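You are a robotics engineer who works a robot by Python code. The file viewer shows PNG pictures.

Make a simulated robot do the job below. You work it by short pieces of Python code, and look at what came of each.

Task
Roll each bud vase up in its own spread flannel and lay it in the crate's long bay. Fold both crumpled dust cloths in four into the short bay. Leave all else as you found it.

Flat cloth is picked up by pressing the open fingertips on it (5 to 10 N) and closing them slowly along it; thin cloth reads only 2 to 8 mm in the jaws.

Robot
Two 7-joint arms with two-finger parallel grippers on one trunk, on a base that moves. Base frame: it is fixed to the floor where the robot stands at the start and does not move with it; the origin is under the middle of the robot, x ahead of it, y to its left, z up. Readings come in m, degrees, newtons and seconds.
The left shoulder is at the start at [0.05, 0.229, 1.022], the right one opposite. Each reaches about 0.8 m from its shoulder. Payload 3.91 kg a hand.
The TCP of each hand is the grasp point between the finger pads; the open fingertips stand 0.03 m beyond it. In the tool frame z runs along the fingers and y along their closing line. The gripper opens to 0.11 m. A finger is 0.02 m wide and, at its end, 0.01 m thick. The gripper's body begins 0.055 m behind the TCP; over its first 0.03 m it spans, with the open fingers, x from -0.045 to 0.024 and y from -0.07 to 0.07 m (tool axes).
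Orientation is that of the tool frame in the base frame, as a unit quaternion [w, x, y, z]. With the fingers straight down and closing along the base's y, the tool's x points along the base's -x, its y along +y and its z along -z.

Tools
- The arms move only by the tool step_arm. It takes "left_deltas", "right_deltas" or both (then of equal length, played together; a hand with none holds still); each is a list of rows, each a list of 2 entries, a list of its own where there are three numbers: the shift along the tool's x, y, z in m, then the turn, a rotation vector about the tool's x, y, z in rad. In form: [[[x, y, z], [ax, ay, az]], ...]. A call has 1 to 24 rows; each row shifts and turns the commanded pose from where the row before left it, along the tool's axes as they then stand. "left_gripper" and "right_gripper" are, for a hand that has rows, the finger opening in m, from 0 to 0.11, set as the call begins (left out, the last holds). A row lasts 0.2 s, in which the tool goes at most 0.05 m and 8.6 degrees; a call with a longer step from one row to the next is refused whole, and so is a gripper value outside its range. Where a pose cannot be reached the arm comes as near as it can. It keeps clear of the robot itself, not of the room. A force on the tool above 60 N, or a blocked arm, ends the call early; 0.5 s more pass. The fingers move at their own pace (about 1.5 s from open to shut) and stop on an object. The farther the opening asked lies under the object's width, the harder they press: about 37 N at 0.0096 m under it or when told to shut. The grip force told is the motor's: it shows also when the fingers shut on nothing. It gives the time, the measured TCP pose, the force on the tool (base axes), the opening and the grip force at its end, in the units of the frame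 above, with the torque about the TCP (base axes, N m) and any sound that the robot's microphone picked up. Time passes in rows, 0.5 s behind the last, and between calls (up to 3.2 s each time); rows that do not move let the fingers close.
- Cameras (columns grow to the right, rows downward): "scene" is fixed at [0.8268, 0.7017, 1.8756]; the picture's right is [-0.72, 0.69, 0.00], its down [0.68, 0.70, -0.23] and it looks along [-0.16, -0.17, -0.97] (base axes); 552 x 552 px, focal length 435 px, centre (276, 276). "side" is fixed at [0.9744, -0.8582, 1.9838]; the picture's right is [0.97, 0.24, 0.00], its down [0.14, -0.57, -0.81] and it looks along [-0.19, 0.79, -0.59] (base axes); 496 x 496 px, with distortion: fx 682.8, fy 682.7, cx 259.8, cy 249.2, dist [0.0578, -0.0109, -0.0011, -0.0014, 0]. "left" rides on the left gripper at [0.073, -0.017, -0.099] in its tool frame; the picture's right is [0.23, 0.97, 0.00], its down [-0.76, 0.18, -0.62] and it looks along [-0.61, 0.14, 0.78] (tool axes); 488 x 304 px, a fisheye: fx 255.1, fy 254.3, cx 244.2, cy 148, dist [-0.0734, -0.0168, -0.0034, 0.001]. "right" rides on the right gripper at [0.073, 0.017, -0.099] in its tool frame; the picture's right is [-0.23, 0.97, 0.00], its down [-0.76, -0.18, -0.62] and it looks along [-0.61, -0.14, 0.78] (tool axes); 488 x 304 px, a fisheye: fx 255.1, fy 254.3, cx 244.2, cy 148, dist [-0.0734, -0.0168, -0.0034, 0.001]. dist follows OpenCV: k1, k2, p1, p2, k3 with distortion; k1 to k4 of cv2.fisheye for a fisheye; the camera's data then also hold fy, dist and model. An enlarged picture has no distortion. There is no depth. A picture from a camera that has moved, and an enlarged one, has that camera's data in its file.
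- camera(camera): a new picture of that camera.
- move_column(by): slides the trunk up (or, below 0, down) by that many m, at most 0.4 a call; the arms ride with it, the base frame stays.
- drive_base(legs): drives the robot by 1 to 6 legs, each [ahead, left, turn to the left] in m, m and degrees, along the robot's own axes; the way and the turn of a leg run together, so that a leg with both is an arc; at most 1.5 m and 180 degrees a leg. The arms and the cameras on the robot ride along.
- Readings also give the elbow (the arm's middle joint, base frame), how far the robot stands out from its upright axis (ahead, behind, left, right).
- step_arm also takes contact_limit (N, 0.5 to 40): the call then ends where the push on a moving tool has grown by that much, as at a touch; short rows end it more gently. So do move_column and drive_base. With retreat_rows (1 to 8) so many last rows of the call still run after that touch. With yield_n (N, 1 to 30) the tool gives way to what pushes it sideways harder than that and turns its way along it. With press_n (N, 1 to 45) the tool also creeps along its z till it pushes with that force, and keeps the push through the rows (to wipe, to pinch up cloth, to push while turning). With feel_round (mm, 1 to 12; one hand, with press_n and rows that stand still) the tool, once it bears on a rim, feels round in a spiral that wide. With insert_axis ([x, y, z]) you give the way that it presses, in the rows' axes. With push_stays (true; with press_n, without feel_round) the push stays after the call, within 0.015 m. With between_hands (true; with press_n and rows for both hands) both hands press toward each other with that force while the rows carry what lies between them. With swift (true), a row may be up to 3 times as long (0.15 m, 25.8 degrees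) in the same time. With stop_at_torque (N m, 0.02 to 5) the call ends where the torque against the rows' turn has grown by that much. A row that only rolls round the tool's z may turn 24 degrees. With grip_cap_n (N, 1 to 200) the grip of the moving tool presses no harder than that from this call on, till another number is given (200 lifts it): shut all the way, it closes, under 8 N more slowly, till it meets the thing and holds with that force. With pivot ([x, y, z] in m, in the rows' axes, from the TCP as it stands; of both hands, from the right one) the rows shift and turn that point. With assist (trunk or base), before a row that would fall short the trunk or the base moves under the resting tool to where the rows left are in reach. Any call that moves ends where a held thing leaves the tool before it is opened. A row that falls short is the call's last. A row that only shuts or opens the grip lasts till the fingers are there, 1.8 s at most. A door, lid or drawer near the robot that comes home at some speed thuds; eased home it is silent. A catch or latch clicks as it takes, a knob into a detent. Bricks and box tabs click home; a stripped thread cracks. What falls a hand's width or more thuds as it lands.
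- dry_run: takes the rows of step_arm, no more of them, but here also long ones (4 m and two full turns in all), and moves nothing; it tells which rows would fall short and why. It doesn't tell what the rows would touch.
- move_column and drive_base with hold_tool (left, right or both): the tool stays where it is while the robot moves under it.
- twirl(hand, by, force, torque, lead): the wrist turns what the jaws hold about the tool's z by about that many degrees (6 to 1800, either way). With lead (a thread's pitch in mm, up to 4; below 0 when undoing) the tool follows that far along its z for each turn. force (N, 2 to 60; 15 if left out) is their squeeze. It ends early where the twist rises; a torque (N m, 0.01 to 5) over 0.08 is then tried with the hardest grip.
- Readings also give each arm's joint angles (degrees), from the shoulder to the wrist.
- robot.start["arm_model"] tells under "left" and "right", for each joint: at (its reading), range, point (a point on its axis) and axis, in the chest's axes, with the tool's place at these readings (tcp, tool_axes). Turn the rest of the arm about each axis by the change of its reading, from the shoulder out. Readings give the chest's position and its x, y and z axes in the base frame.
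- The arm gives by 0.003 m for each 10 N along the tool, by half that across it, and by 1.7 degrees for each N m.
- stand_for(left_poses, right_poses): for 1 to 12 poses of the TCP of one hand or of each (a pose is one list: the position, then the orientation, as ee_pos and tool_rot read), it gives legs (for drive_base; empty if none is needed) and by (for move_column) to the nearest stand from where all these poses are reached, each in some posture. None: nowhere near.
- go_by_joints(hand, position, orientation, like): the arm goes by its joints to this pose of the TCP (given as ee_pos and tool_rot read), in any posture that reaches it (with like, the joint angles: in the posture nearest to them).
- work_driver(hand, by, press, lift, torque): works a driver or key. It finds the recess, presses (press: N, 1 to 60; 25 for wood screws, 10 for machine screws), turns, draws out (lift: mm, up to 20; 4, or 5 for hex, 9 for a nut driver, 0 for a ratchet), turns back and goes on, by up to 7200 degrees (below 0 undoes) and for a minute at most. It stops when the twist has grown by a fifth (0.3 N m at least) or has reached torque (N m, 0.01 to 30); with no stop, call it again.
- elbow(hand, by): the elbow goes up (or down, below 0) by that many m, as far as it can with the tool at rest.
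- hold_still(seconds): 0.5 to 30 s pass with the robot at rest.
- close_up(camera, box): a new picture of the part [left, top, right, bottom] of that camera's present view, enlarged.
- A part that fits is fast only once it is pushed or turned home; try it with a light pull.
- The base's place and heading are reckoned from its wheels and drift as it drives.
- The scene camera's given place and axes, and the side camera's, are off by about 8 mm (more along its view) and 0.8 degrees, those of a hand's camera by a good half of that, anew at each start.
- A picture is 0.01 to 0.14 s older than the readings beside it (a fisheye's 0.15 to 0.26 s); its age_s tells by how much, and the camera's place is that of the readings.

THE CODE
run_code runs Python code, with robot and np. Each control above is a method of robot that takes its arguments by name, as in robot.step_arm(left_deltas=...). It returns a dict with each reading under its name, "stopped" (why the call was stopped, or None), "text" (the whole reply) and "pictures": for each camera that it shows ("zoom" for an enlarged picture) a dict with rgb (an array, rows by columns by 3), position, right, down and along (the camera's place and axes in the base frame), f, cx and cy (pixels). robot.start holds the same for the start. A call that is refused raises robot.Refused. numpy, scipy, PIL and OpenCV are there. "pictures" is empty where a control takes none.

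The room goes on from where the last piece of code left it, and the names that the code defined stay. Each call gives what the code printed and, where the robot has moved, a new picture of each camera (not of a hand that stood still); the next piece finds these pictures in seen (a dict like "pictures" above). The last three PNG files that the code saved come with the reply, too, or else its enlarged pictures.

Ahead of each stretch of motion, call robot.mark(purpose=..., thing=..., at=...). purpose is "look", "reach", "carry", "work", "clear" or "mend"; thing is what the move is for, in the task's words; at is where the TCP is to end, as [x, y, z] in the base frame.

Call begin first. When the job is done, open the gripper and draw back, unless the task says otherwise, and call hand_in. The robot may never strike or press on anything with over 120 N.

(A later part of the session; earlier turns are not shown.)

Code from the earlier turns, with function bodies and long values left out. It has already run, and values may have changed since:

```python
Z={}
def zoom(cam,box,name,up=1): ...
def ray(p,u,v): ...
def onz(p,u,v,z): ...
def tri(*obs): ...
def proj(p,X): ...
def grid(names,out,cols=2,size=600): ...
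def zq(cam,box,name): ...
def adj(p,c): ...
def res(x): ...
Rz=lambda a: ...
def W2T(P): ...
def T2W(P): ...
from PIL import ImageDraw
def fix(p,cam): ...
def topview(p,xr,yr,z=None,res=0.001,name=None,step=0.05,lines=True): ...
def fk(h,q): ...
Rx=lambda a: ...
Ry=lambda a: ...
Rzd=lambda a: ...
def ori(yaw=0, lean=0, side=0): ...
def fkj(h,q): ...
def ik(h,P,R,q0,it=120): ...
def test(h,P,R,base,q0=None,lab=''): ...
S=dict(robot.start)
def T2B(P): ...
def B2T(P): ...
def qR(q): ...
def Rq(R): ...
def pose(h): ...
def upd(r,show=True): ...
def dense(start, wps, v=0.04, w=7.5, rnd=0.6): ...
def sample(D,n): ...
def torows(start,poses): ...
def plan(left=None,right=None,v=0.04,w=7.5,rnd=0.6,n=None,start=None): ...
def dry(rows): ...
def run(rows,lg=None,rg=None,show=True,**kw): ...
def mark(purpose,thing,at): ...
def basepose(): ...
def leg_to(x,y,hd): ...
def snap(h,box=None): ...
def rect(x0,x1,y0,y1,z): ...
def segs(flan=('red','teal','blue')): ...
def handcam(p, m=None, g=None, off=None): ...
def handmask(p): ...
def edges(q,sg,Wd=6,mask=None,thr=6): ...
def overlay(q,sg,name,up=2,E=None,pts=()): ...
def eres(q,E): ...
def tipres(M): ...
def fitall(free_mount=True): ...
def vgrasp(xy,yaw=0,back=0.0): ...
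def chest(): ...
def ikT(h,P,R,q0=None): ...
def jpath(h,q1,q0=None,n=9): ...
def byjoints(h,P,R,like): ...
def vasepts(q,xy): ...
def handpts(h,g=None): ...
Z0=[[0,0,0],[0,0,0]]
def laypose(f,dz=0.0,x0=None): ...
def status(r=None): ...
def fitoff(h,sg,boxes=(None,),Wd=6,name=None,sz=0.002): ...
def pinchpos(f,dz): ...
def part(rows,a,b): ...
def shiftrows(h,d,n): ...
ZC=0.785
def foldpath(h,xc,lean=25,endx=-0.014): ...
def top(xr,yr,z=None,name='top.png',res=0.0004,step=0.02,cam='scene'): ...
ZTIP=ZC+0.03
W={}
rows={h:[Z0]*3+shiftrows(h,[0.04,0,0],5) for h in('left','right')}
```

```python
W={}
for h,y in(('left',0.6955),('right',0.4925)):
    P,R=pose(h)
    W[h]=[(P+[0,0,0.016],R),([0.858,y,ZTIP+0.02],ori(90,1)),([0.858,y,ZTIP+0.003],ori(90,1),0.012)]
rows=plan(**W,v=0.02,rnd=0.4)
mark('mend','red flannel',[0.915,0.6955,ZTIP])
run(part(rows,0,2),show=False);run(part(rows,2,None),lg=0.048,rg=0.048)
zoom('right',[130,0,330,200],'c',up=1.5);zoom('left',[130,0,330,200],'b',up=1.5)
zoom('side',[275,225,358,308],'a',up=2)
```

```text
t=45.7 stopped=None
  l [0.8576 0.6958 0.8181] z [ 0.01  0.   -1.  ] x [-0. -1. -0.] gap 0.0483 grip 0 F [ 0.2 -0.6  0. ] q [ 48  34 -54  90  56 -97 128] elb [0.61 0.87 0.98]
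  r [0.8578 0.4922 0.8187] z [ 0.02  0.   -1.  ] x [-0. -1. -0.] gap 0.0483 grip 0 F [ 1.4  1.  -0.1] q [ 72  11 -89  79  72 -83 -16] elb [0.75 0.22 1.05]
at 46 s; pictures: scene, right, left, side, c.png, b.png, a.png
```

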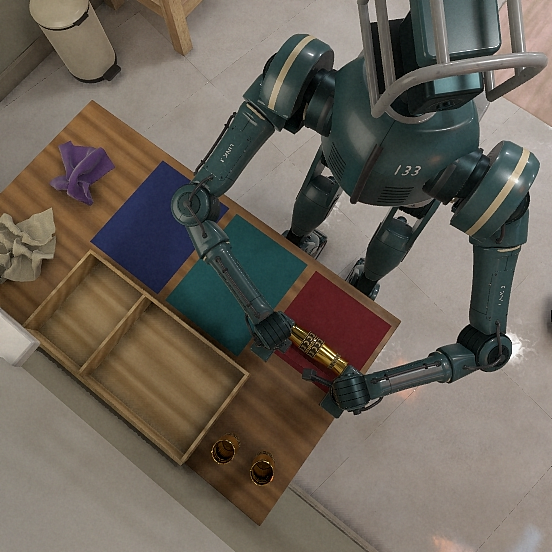

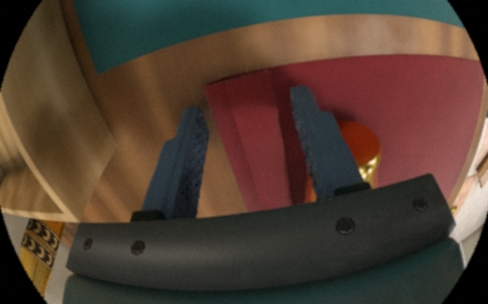

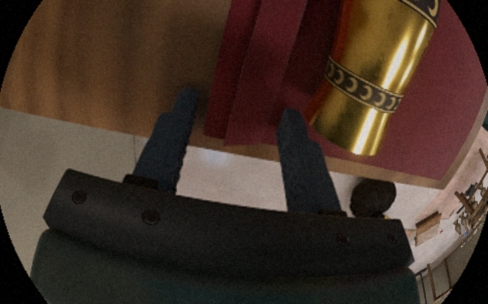

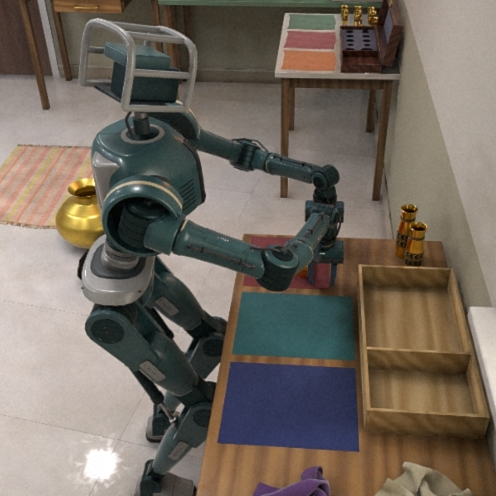

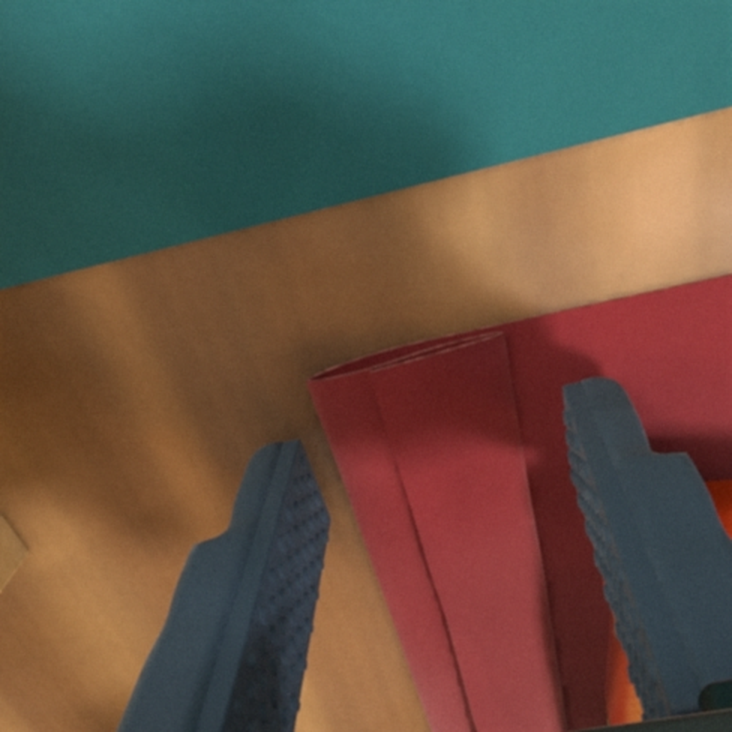

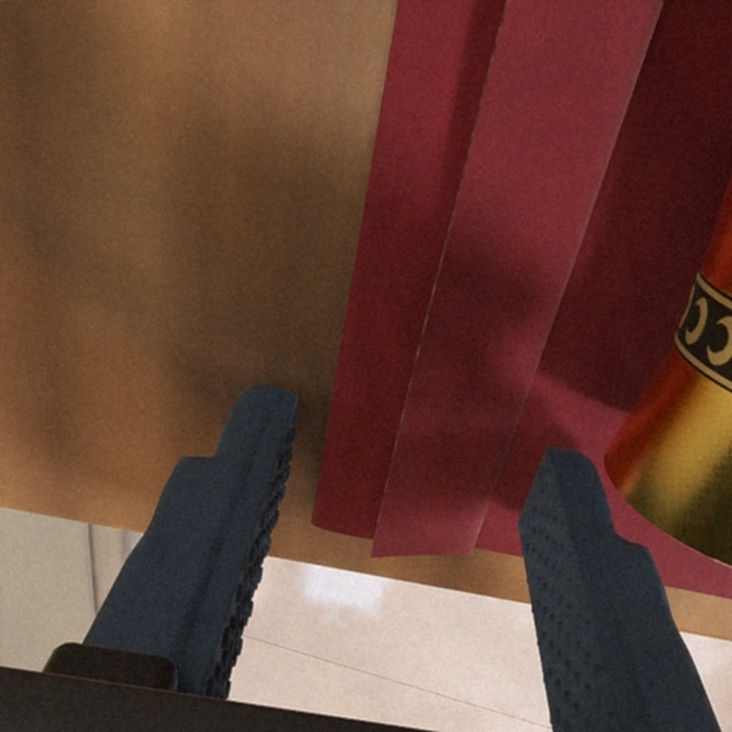

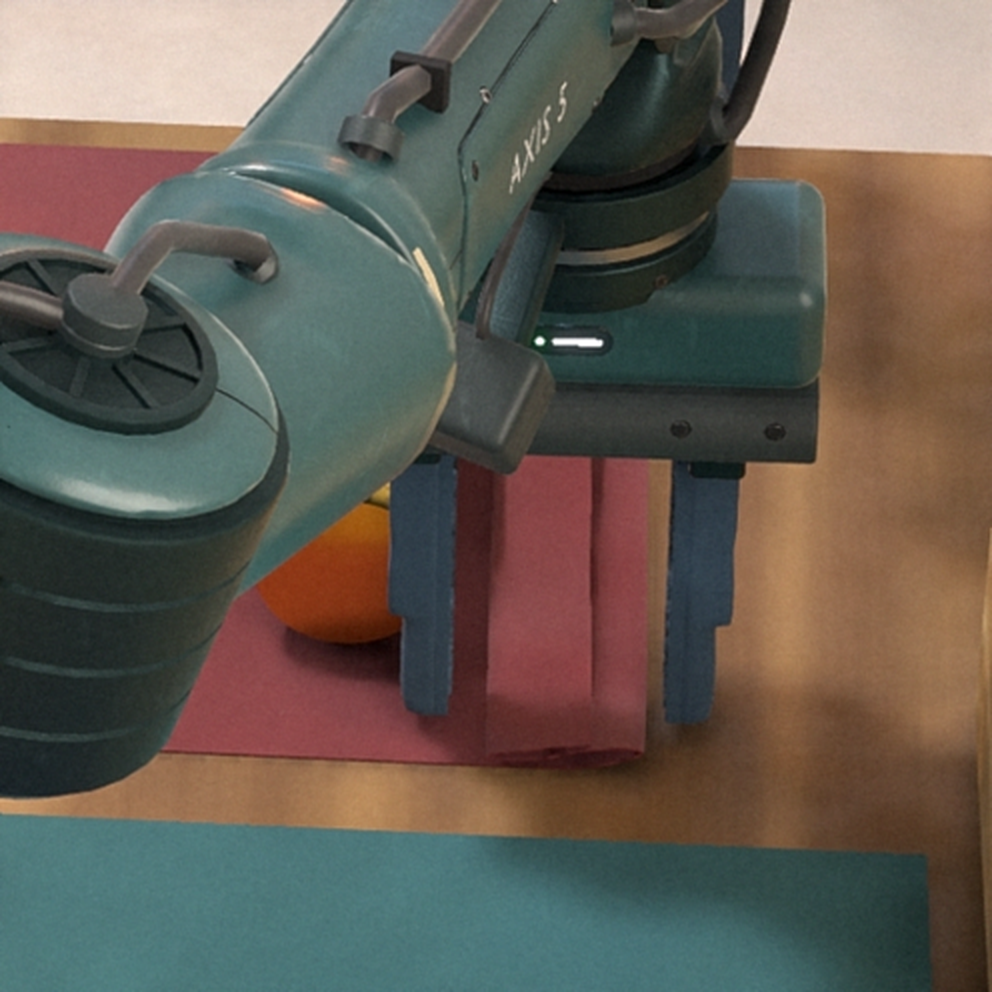

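```python
rows={h:shiftrows(h,[0,0,-0.002],1)+[Z0]*4+shiftrows(h,[0.028,0,0],6) for h in('left','right')}
run(rows,press_n=1.5)
zoom('right',[130,0,330,200],'c',up=1.5);zoom('left',[130,0,330,200],'b',up=1.5)
zoom('side',[285,225,368,308],'a',up=2)
```

```text
t=48.3 stopped=None
  l [0.885  0.6958 0.8158] z [ 0.01  0.   -1.  ] x [ 0. -1. -0.] gap 0.0483 grip 0 F [-0.8 -0.9  2. ] q [ 51  31 -54  82  55 -96 124] elb [0.63 0.85 0.98]
  r [0.8863 0.4923 0.8152] z [ 0.01  0.   -1.  ] x [-0. -1. -0.] gap 0.0486 grip 0 F [0.2 1.6 1.6] q [ 72   8 -88  70  73 -82 -23] elb [0.75 0.23 1.05]
at 48 s; pictures: scene, right, left, side, c.png, b.png, a.png
```

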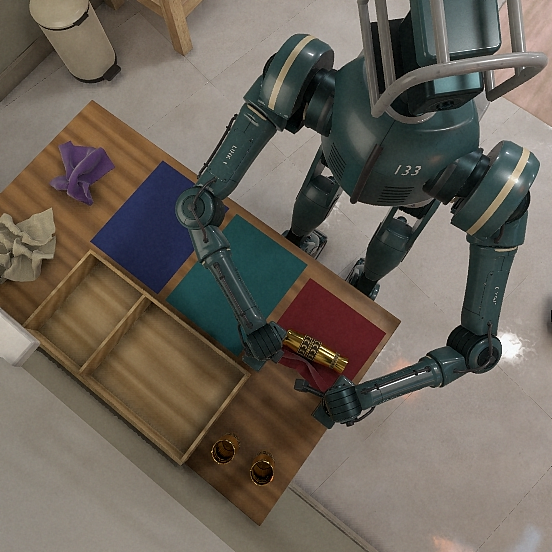

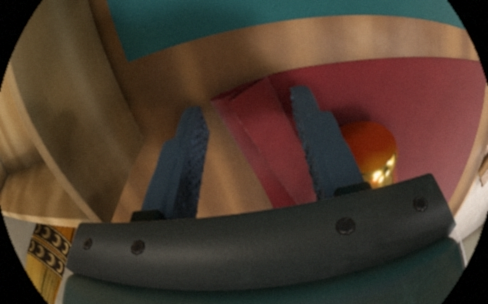

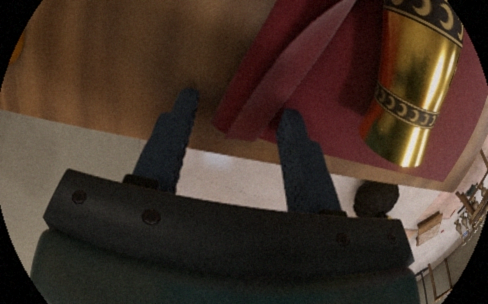

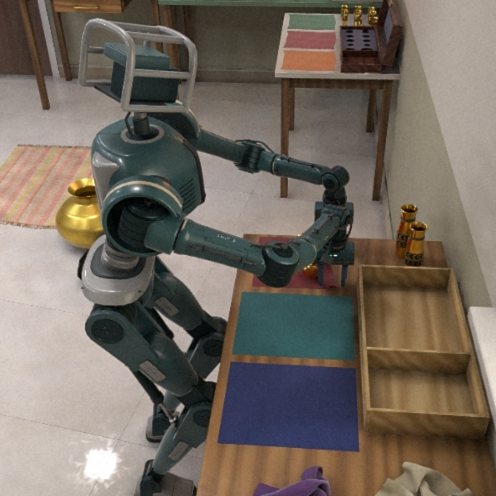

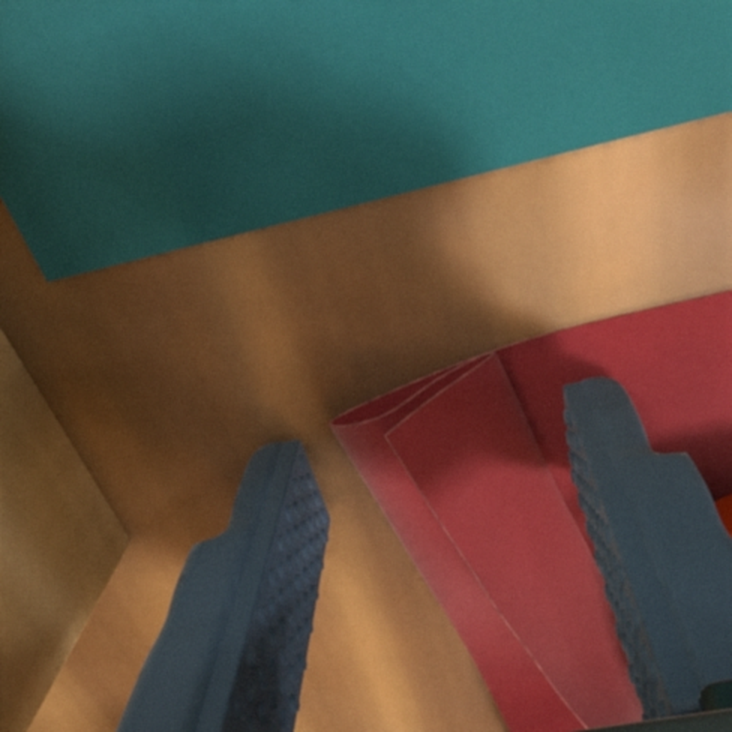

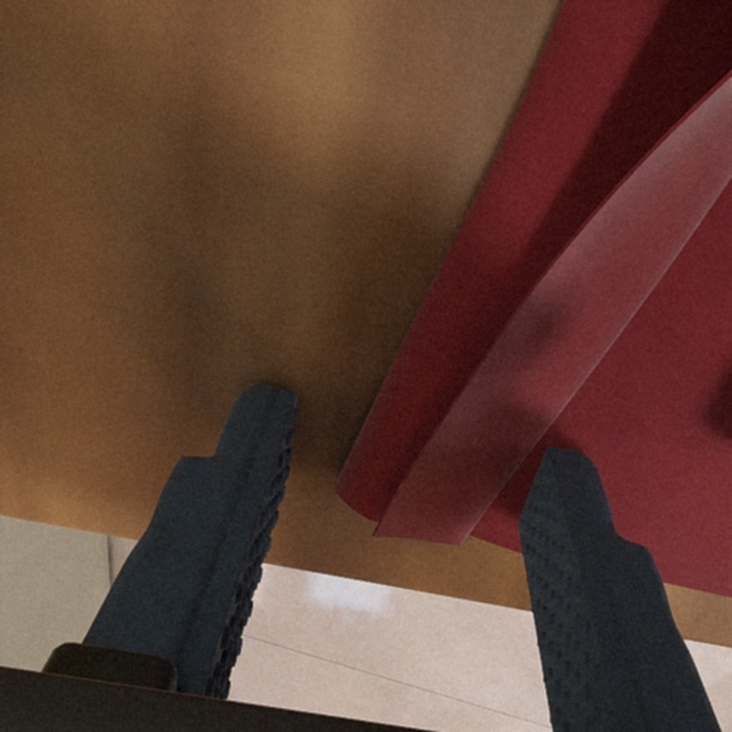

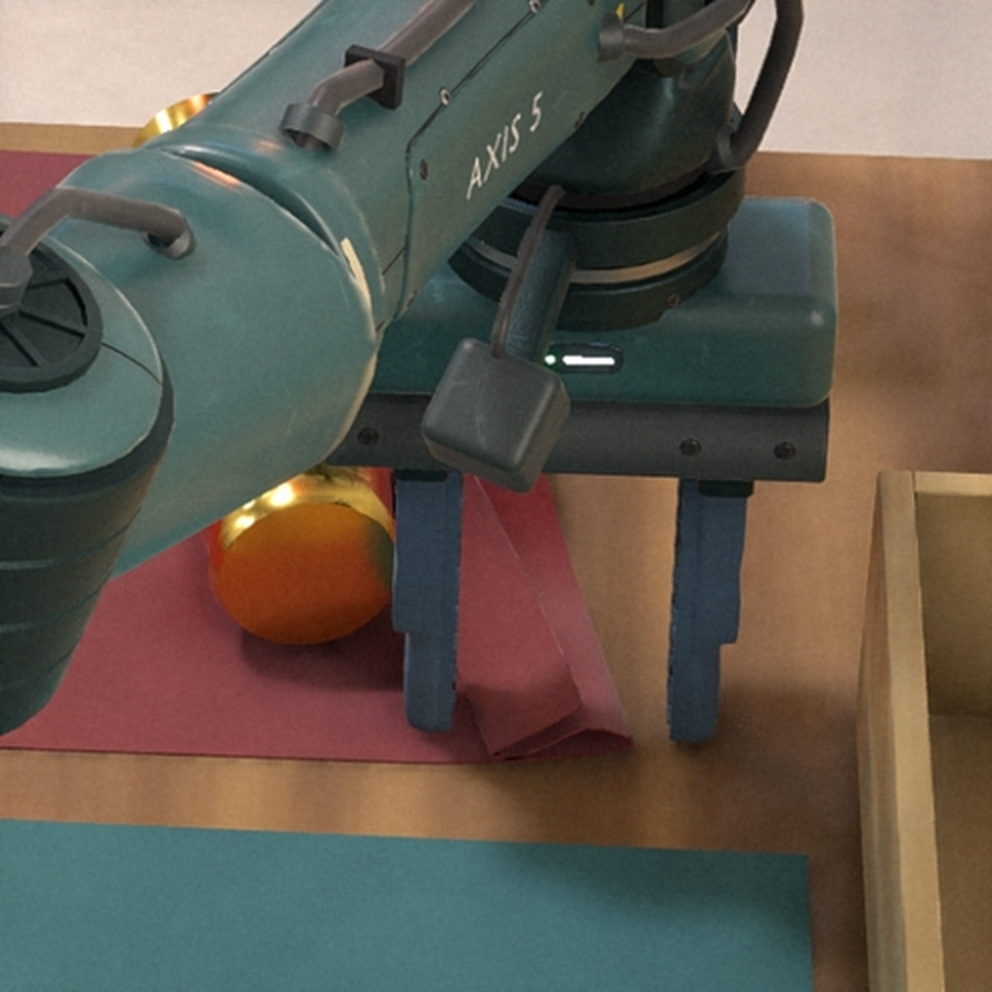

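```python
top((0.62,0.96),(0.44,0.76),z=0.79)
zoom('left',[120,0,424,304],'b',up=2);zoom('right',[120,0,424,304],'c',up=2)
```

```text
at 48 s; pictures: top.png, b.png, c.png
```

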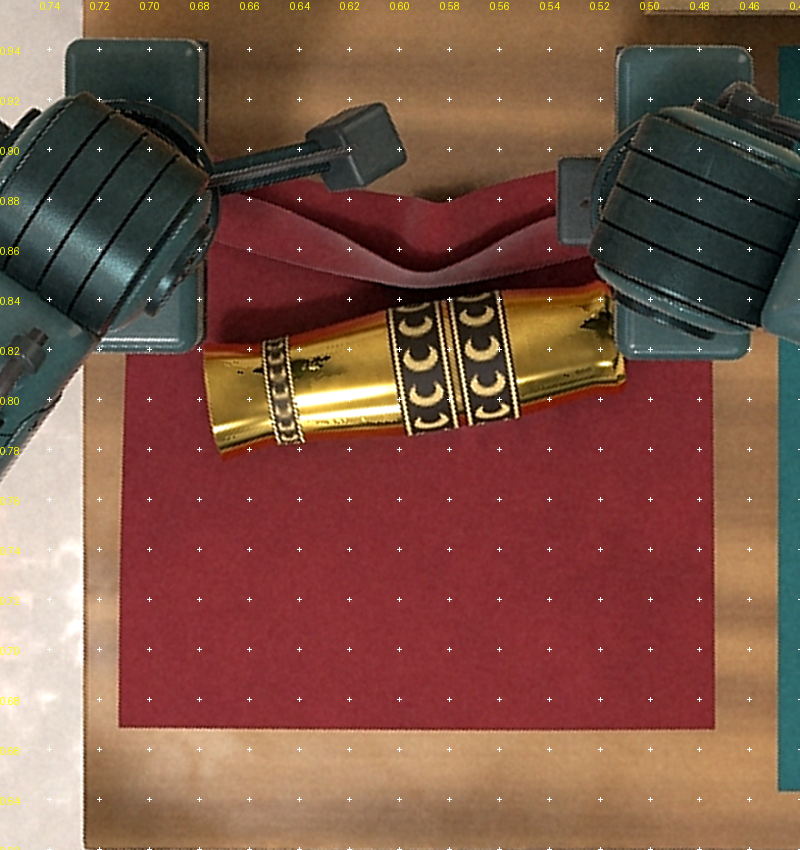

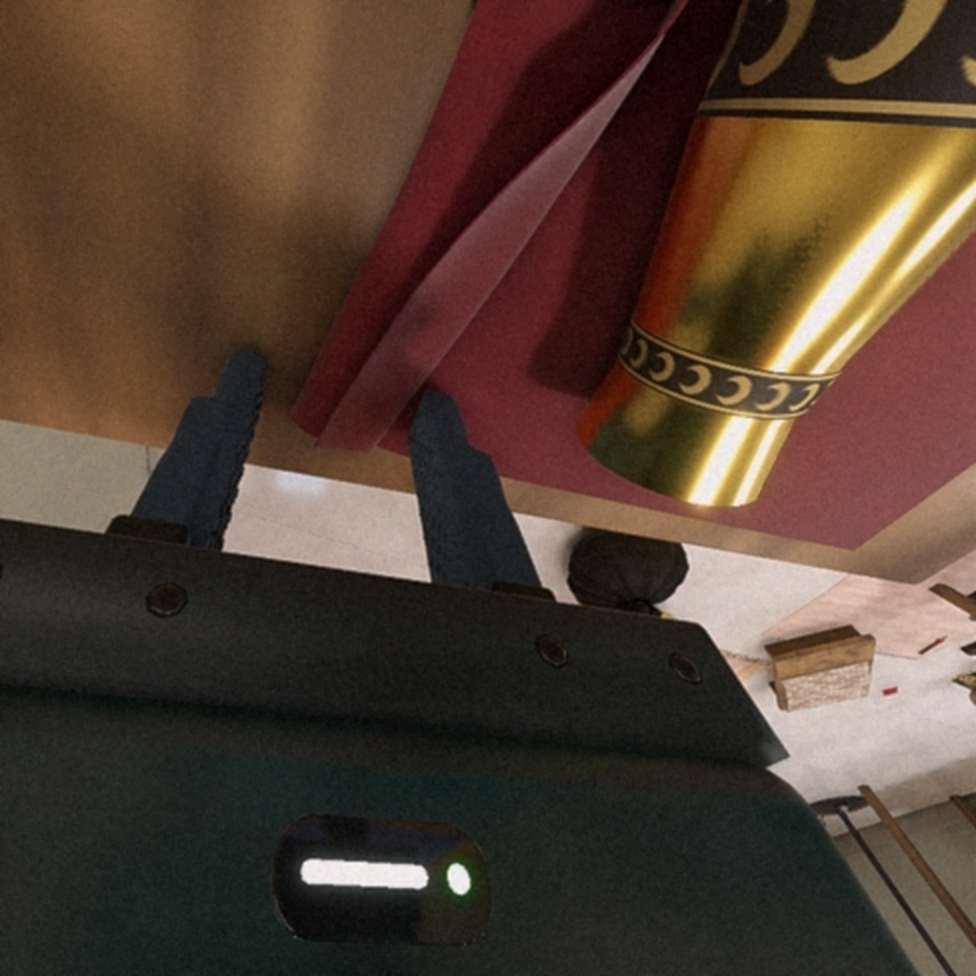

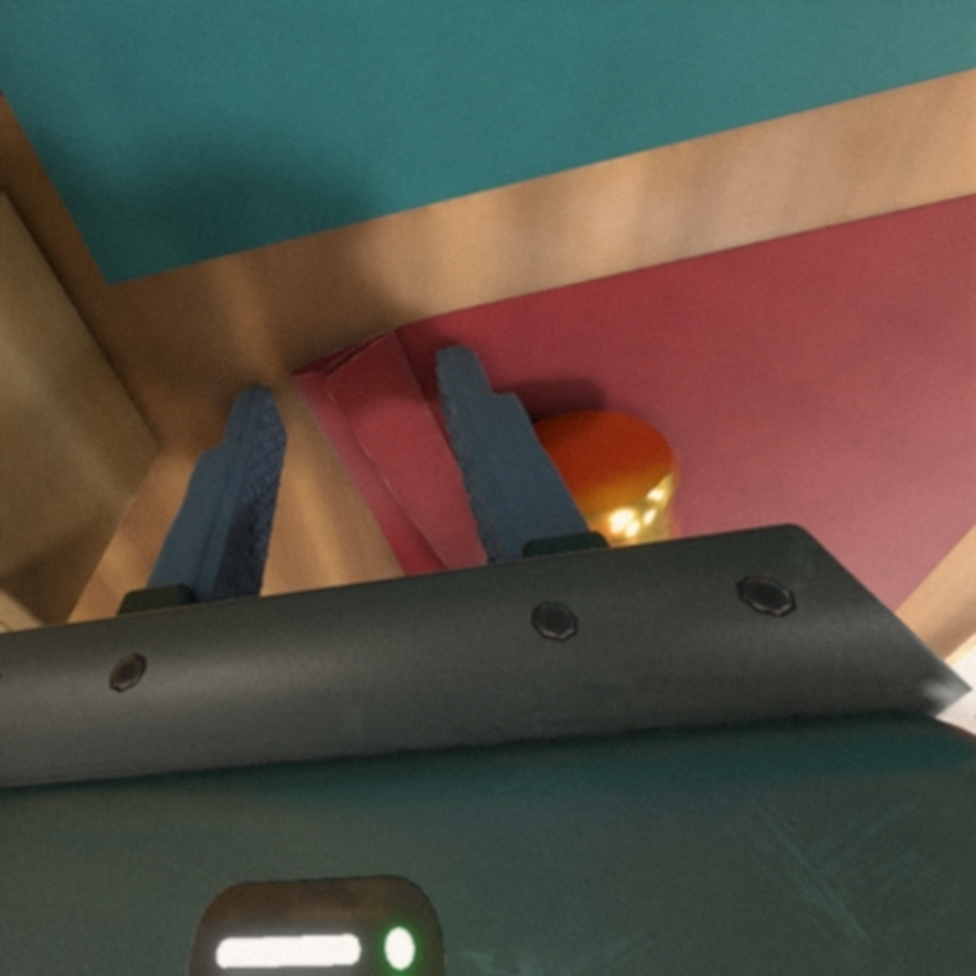

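```python
rows={h:shiftrows(h,[0,0,0.0012],1)+[Z0]+shiftrows(h,[0.022,0,0],4) for h in('left','right')}
run(rows)
zoom('right',[130,0,330,200],'c',up=1.5);zoom('left',[130,0,330,200],'b',up=1.5)
zoom('side',[285,225,368,308],'a',up=2)
```

```text
t=49.9 stopped=None
  l [0.9076 0.6963 0.8164] z [ 0.01 -0.   -1.  ] x [ 0. -1.  0.] gap 0.0483 grip 0 F [ 0.  -0.5  0.3] q [ 53  28 -54  75  54 -95 121] elb [0.64 0.84 0.99]
  r [0.908  0.4922 0.8159] z [ 0.02  0.01 -1.  ] x [-0.   -1.   -0.01] gap 0.0483 grip 0 F [ 1.3  1.2 -0.3] q [ 72   6 -88  64  73 -82 -27] elb [0.75 0.24 1.05]
at 50 s; pictures: scene, right, left, side, c.png, b.png, a.png
```

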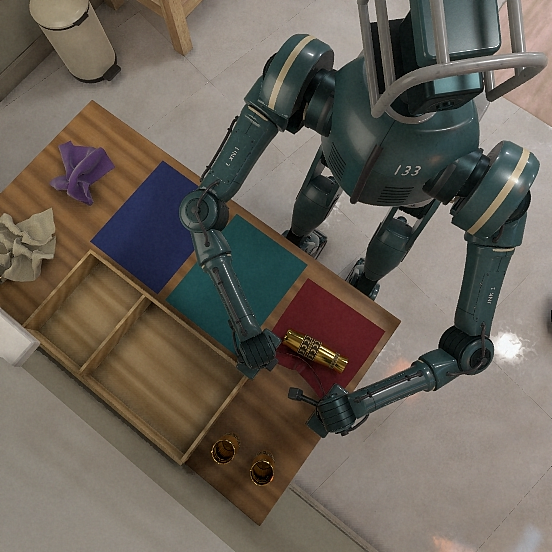

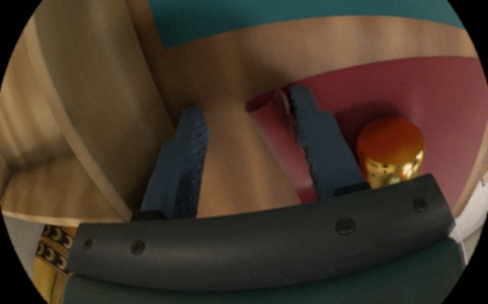

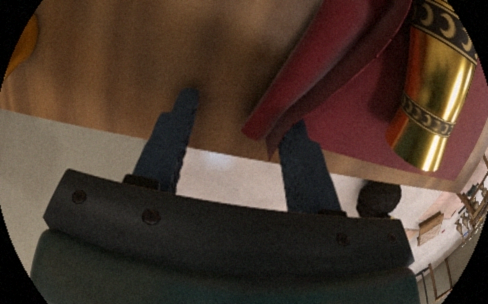

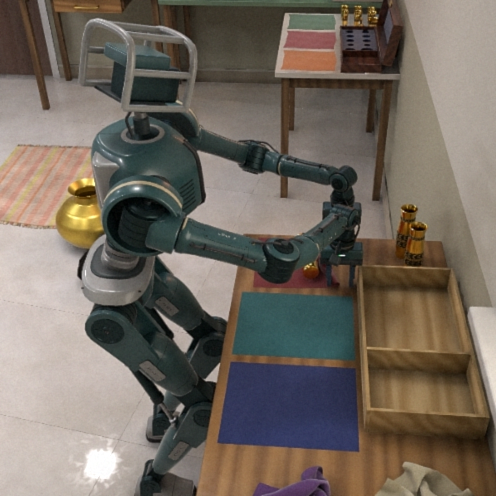

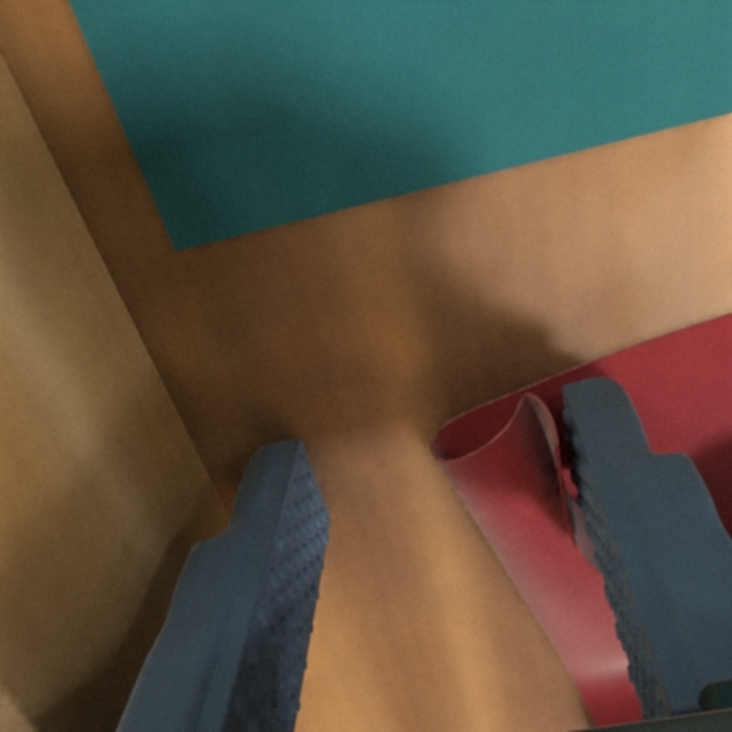

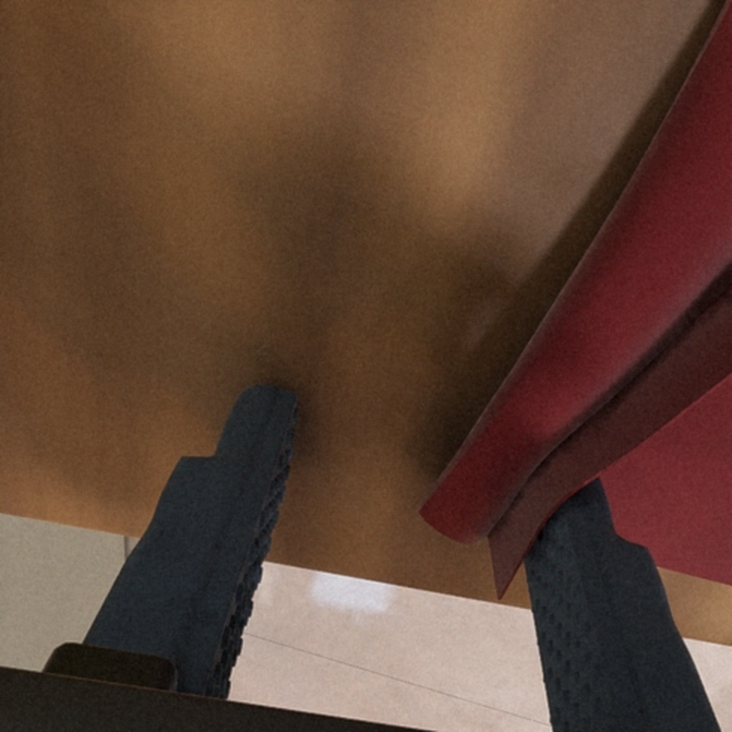

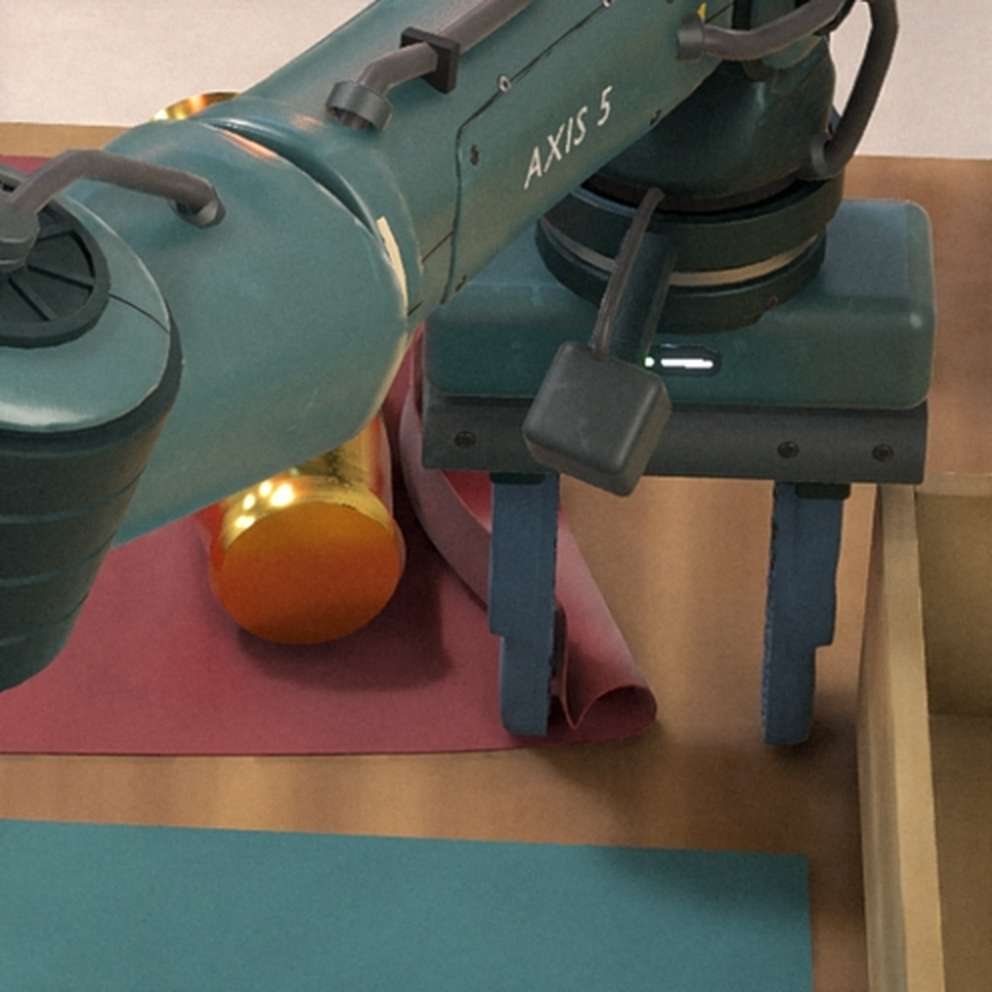

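```python
top((0.62,0.96),(0.44,0.76),z=0.79)
pL=snap('left',[200,70,340,190]);pR=snap('right',[220,50,340,170])
qs=fix(Z['a'],'side');qr=handcam(dict(Z['c'],h='right',R=qR(S['right_tool_rot'])))
def ruler(q,pts,name,up=2,gain=1.5):
    q=dict(q);q['rgb']=np.clip(q['rgb']*gain,0,255).astype(np.uint8)
    I=overlay(q,[],None,up=up);d=ImageDraw.Draw(I)
    for P,lab in pts:
        u,v=proj(q,T2W(P))[0]*up;d.ellipse([u-2,v-2,u+2,v+2],fill='yellow');d.text((u+4,v-4),lab,fill='cyan')
    I.save(name)
ruler(handcam(pL),[([x,y,ZC+h],'%d'%(h*1000)) for x in(0.884,0.90) for y in(0.686,0.707) for h in(0,.01,.02,.03)],'b.png')
ruler(handcam(pR),[([x,y,ZC+h],'%d'%(h*1000)) for x in(0.884,0.90) for y in(0.482,0.502) for h in(0,.01,.02,.03)],'c.png')
print(W2T(tri((qs,560/2,607/2),(qr,567/1.5,470/1.5))[0]),W2T(tri((qs,630/2,686/2),(qr,455/1.5,459/1.5))[0]),W2T(tri((qs,572/2,727/2),(qr,529/1.5,394/1.5))[0]))
```

```text
[0.8848 0.4741 0.83  ] [0.902  0.4882 0.7976] [0.8884 0.4841 0.7878]
at 50 s; pictures: top.png, b.png, c.png
```

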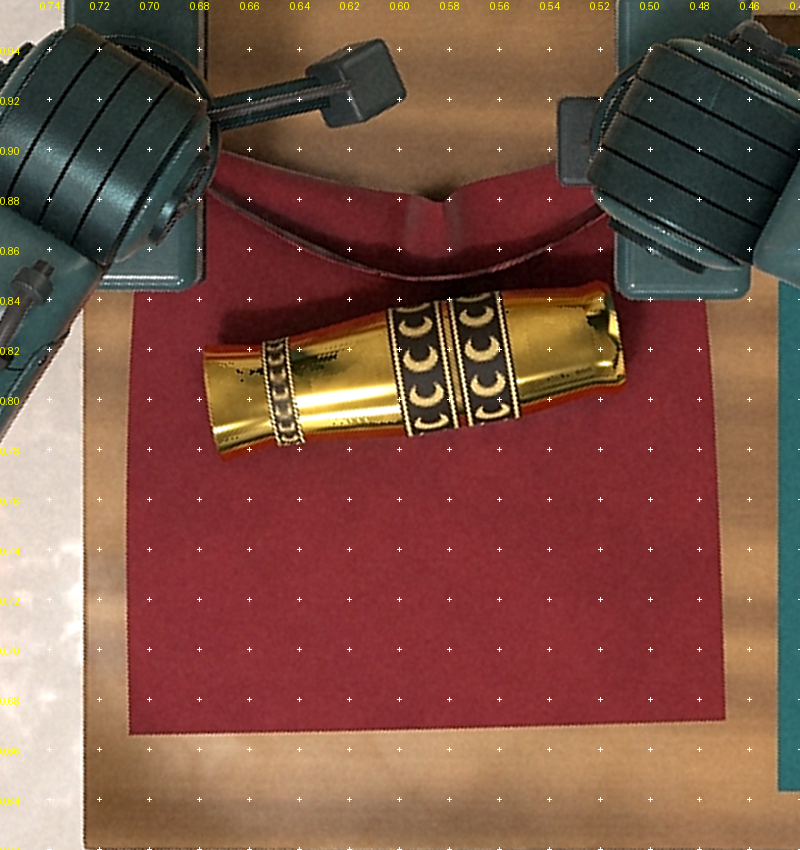

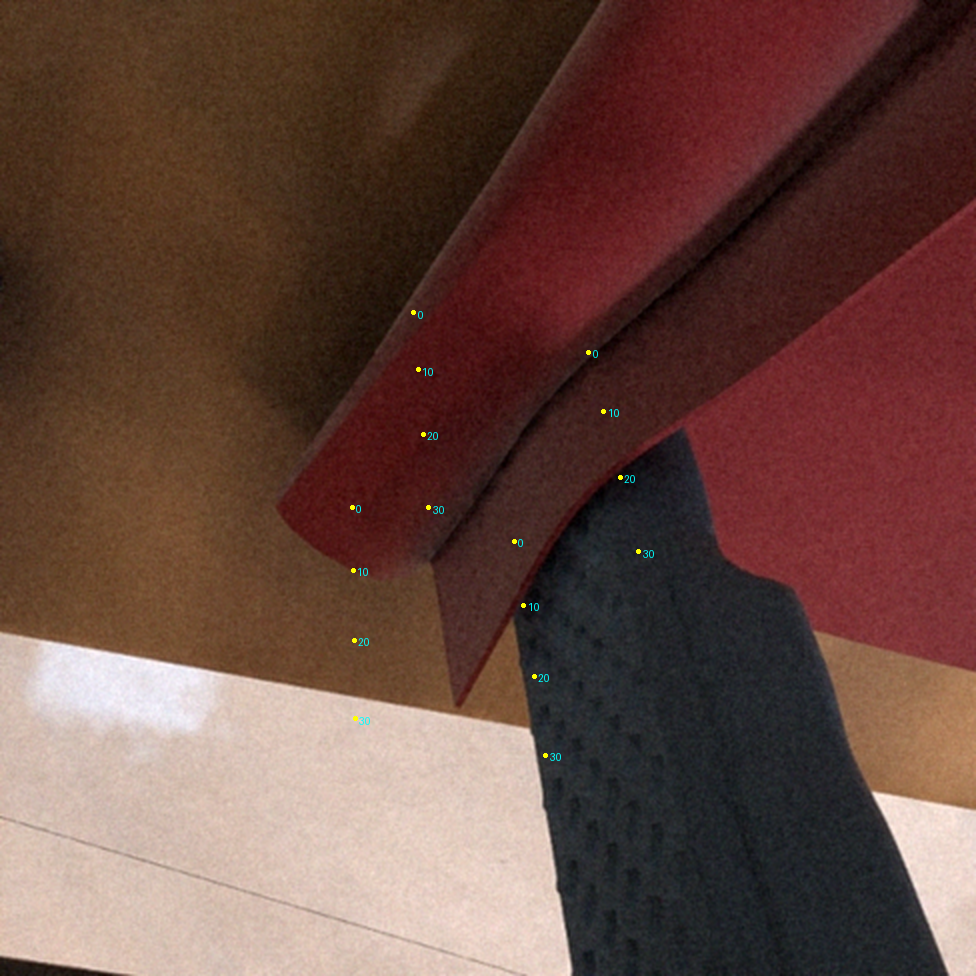

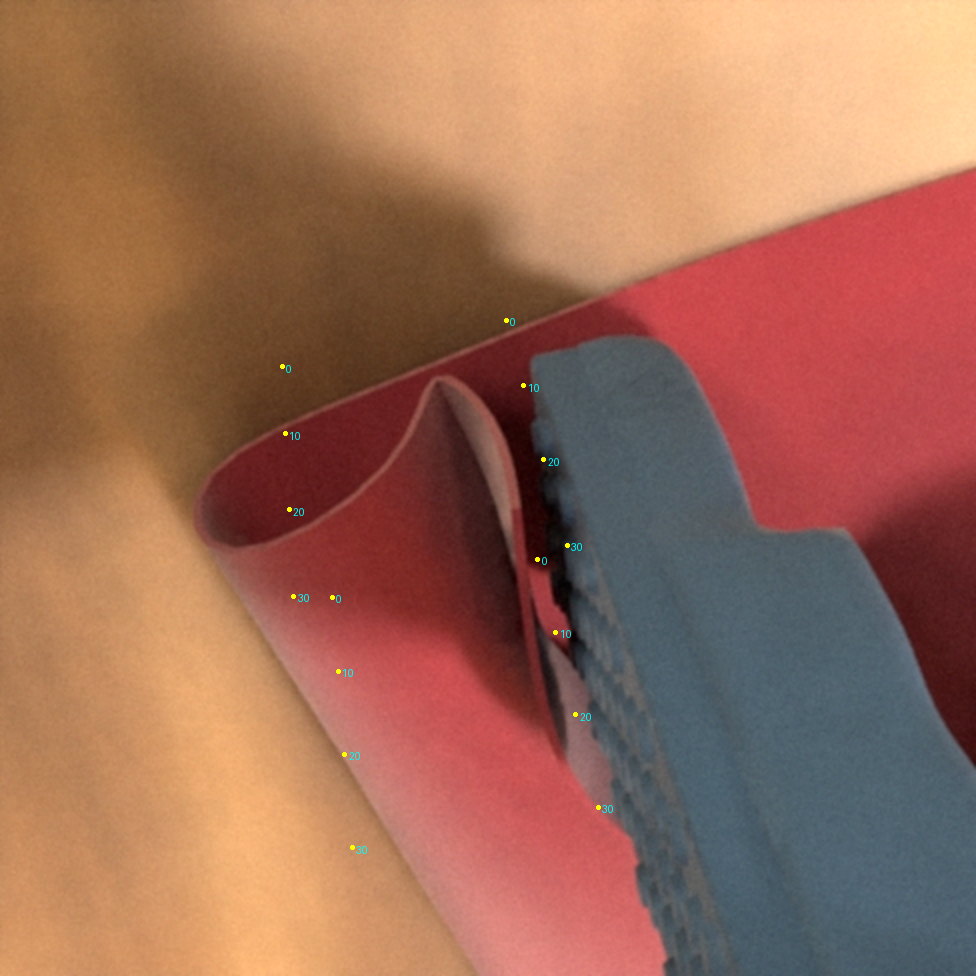

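```python
run({h:shiftrows(h,[-0.002,0,0.0125],2) for h in('left','right')},show=False)
run({h:shiftrows(h,[-0.017,0,0],3)+[Z0]*2 for h in('left','right')},lg=0.0,rg=0.0,grip_cap_n=15)
zoom('right',[170,30,320,180],'c',up=1.5);zoom('left',[170,30,320,180],'b',up=1.5)
zoom('side',[285,225,368,308],'a',up=2)
```

```text
t=52.3 stopped=None
  l [0.8886 0.6961 0.8291] z [ 0.02 -0.   -1.  ] x [-0. -1.  0.] gap 0.0282 grip 0 F [ 0.1 -0.4  0.3] q [ 52  30 -53  82  55 -98 124] elb [0.63 0.85 0.99]
  r [0.8893 0.4922 0.8288] z [ 0.02  0.   -1.  ] x [-0. -1. -0.] gap 0.0243 grip 0 F [ 1.7  0.7 -0.4] q [ 73   8 -87  71  73 -84 -23] elb [0.75 0.23 1.06]
at 54 s; pictures: scene, right, left, side, c.png, b.png, a.png
```

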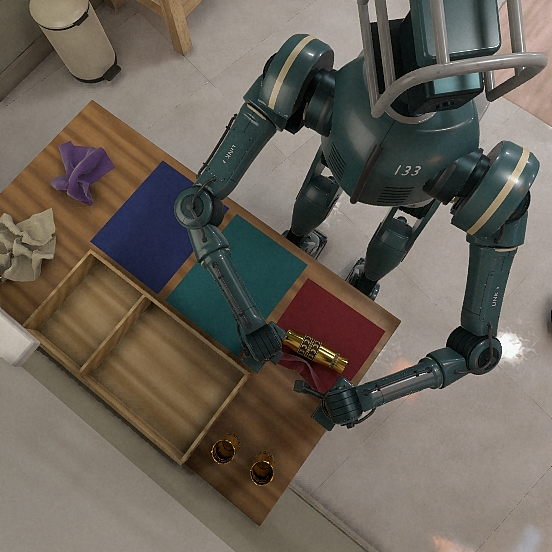

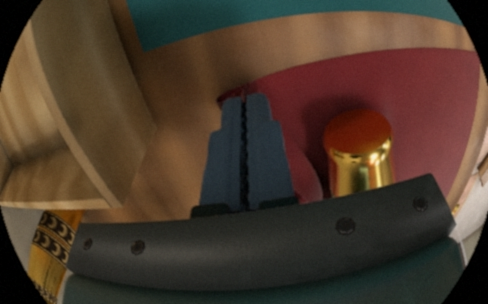

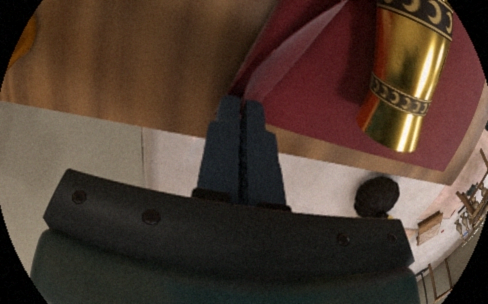

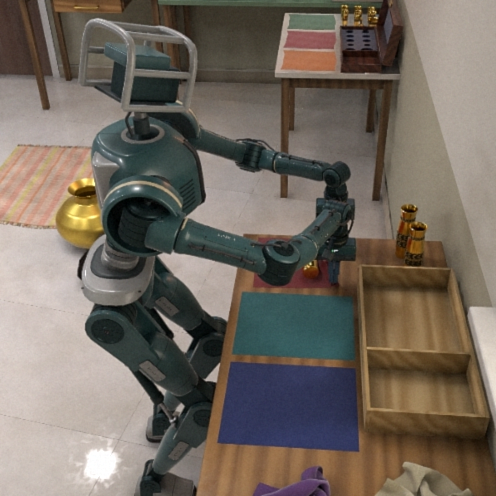

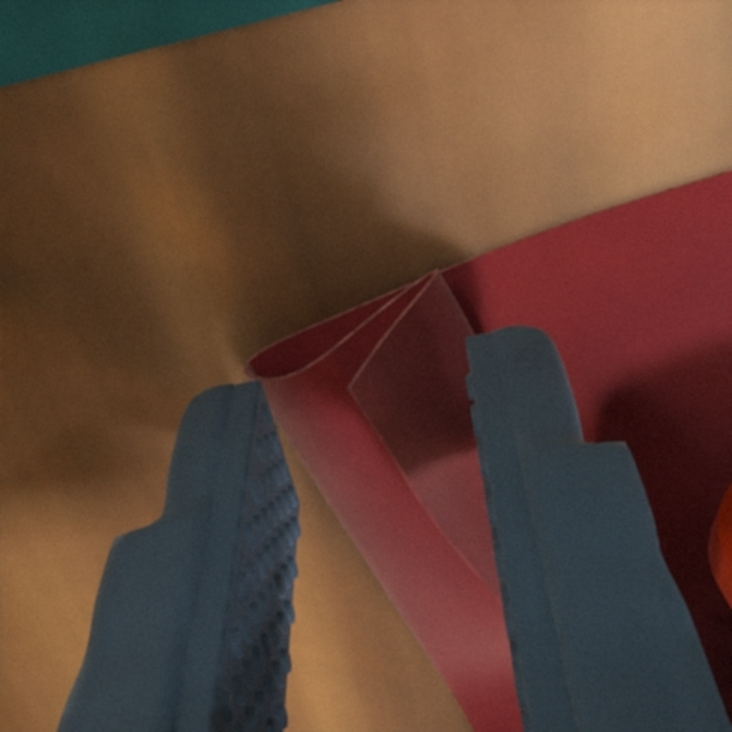

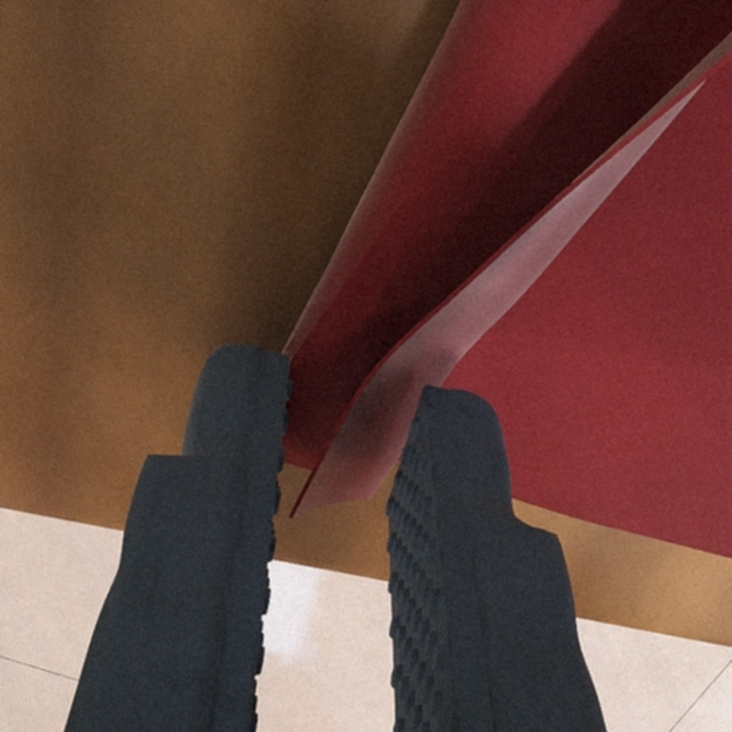

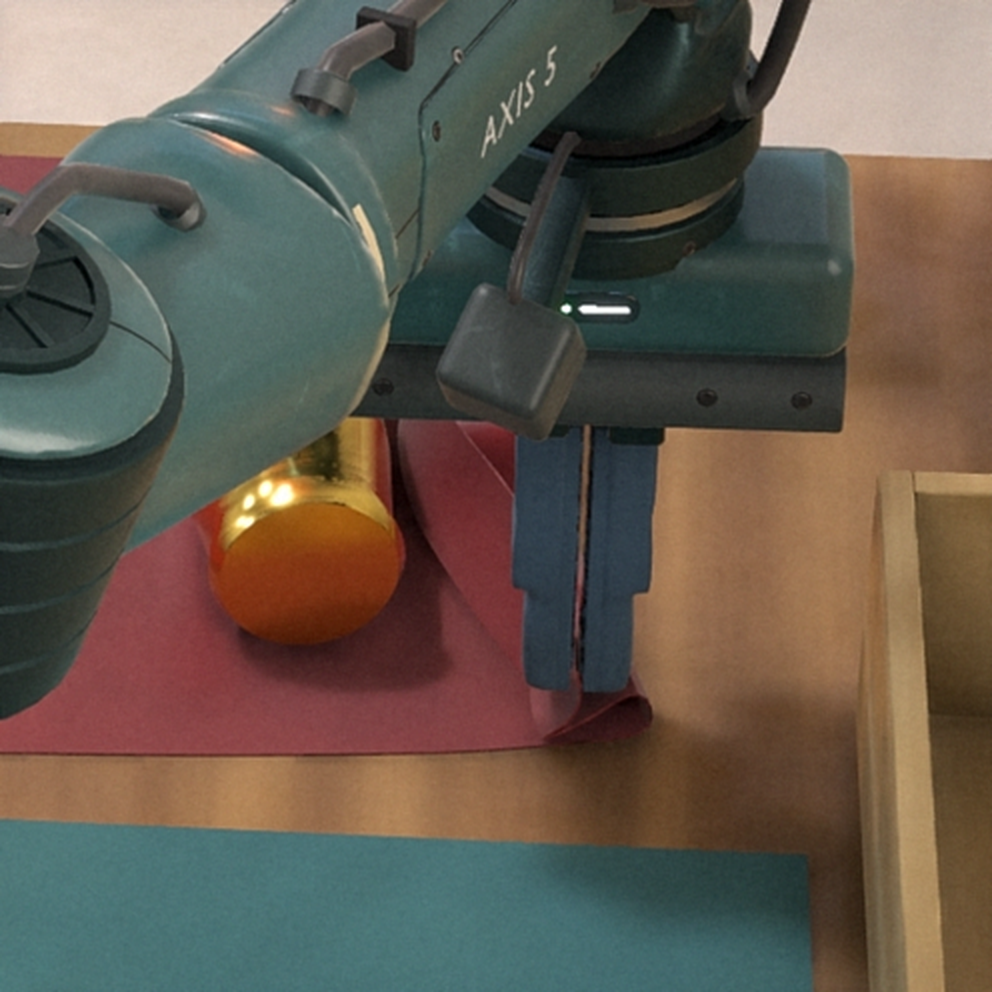

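```python
r=robot.camera(camera='left');print(r.keys());print(r['text'])
zoom('right',[190,50,300,160],'c',up=1.5);zoom('left',[190,40,310,160],'b',up=1.5)
top((0.62,0.96),(0.44,0.76),z=0.79)
```

```text
dict_keys(['stopped', 'text', 'taken', 'pictures'])
taken
at 54 s; pictures: c.png, b.png, top.png
```

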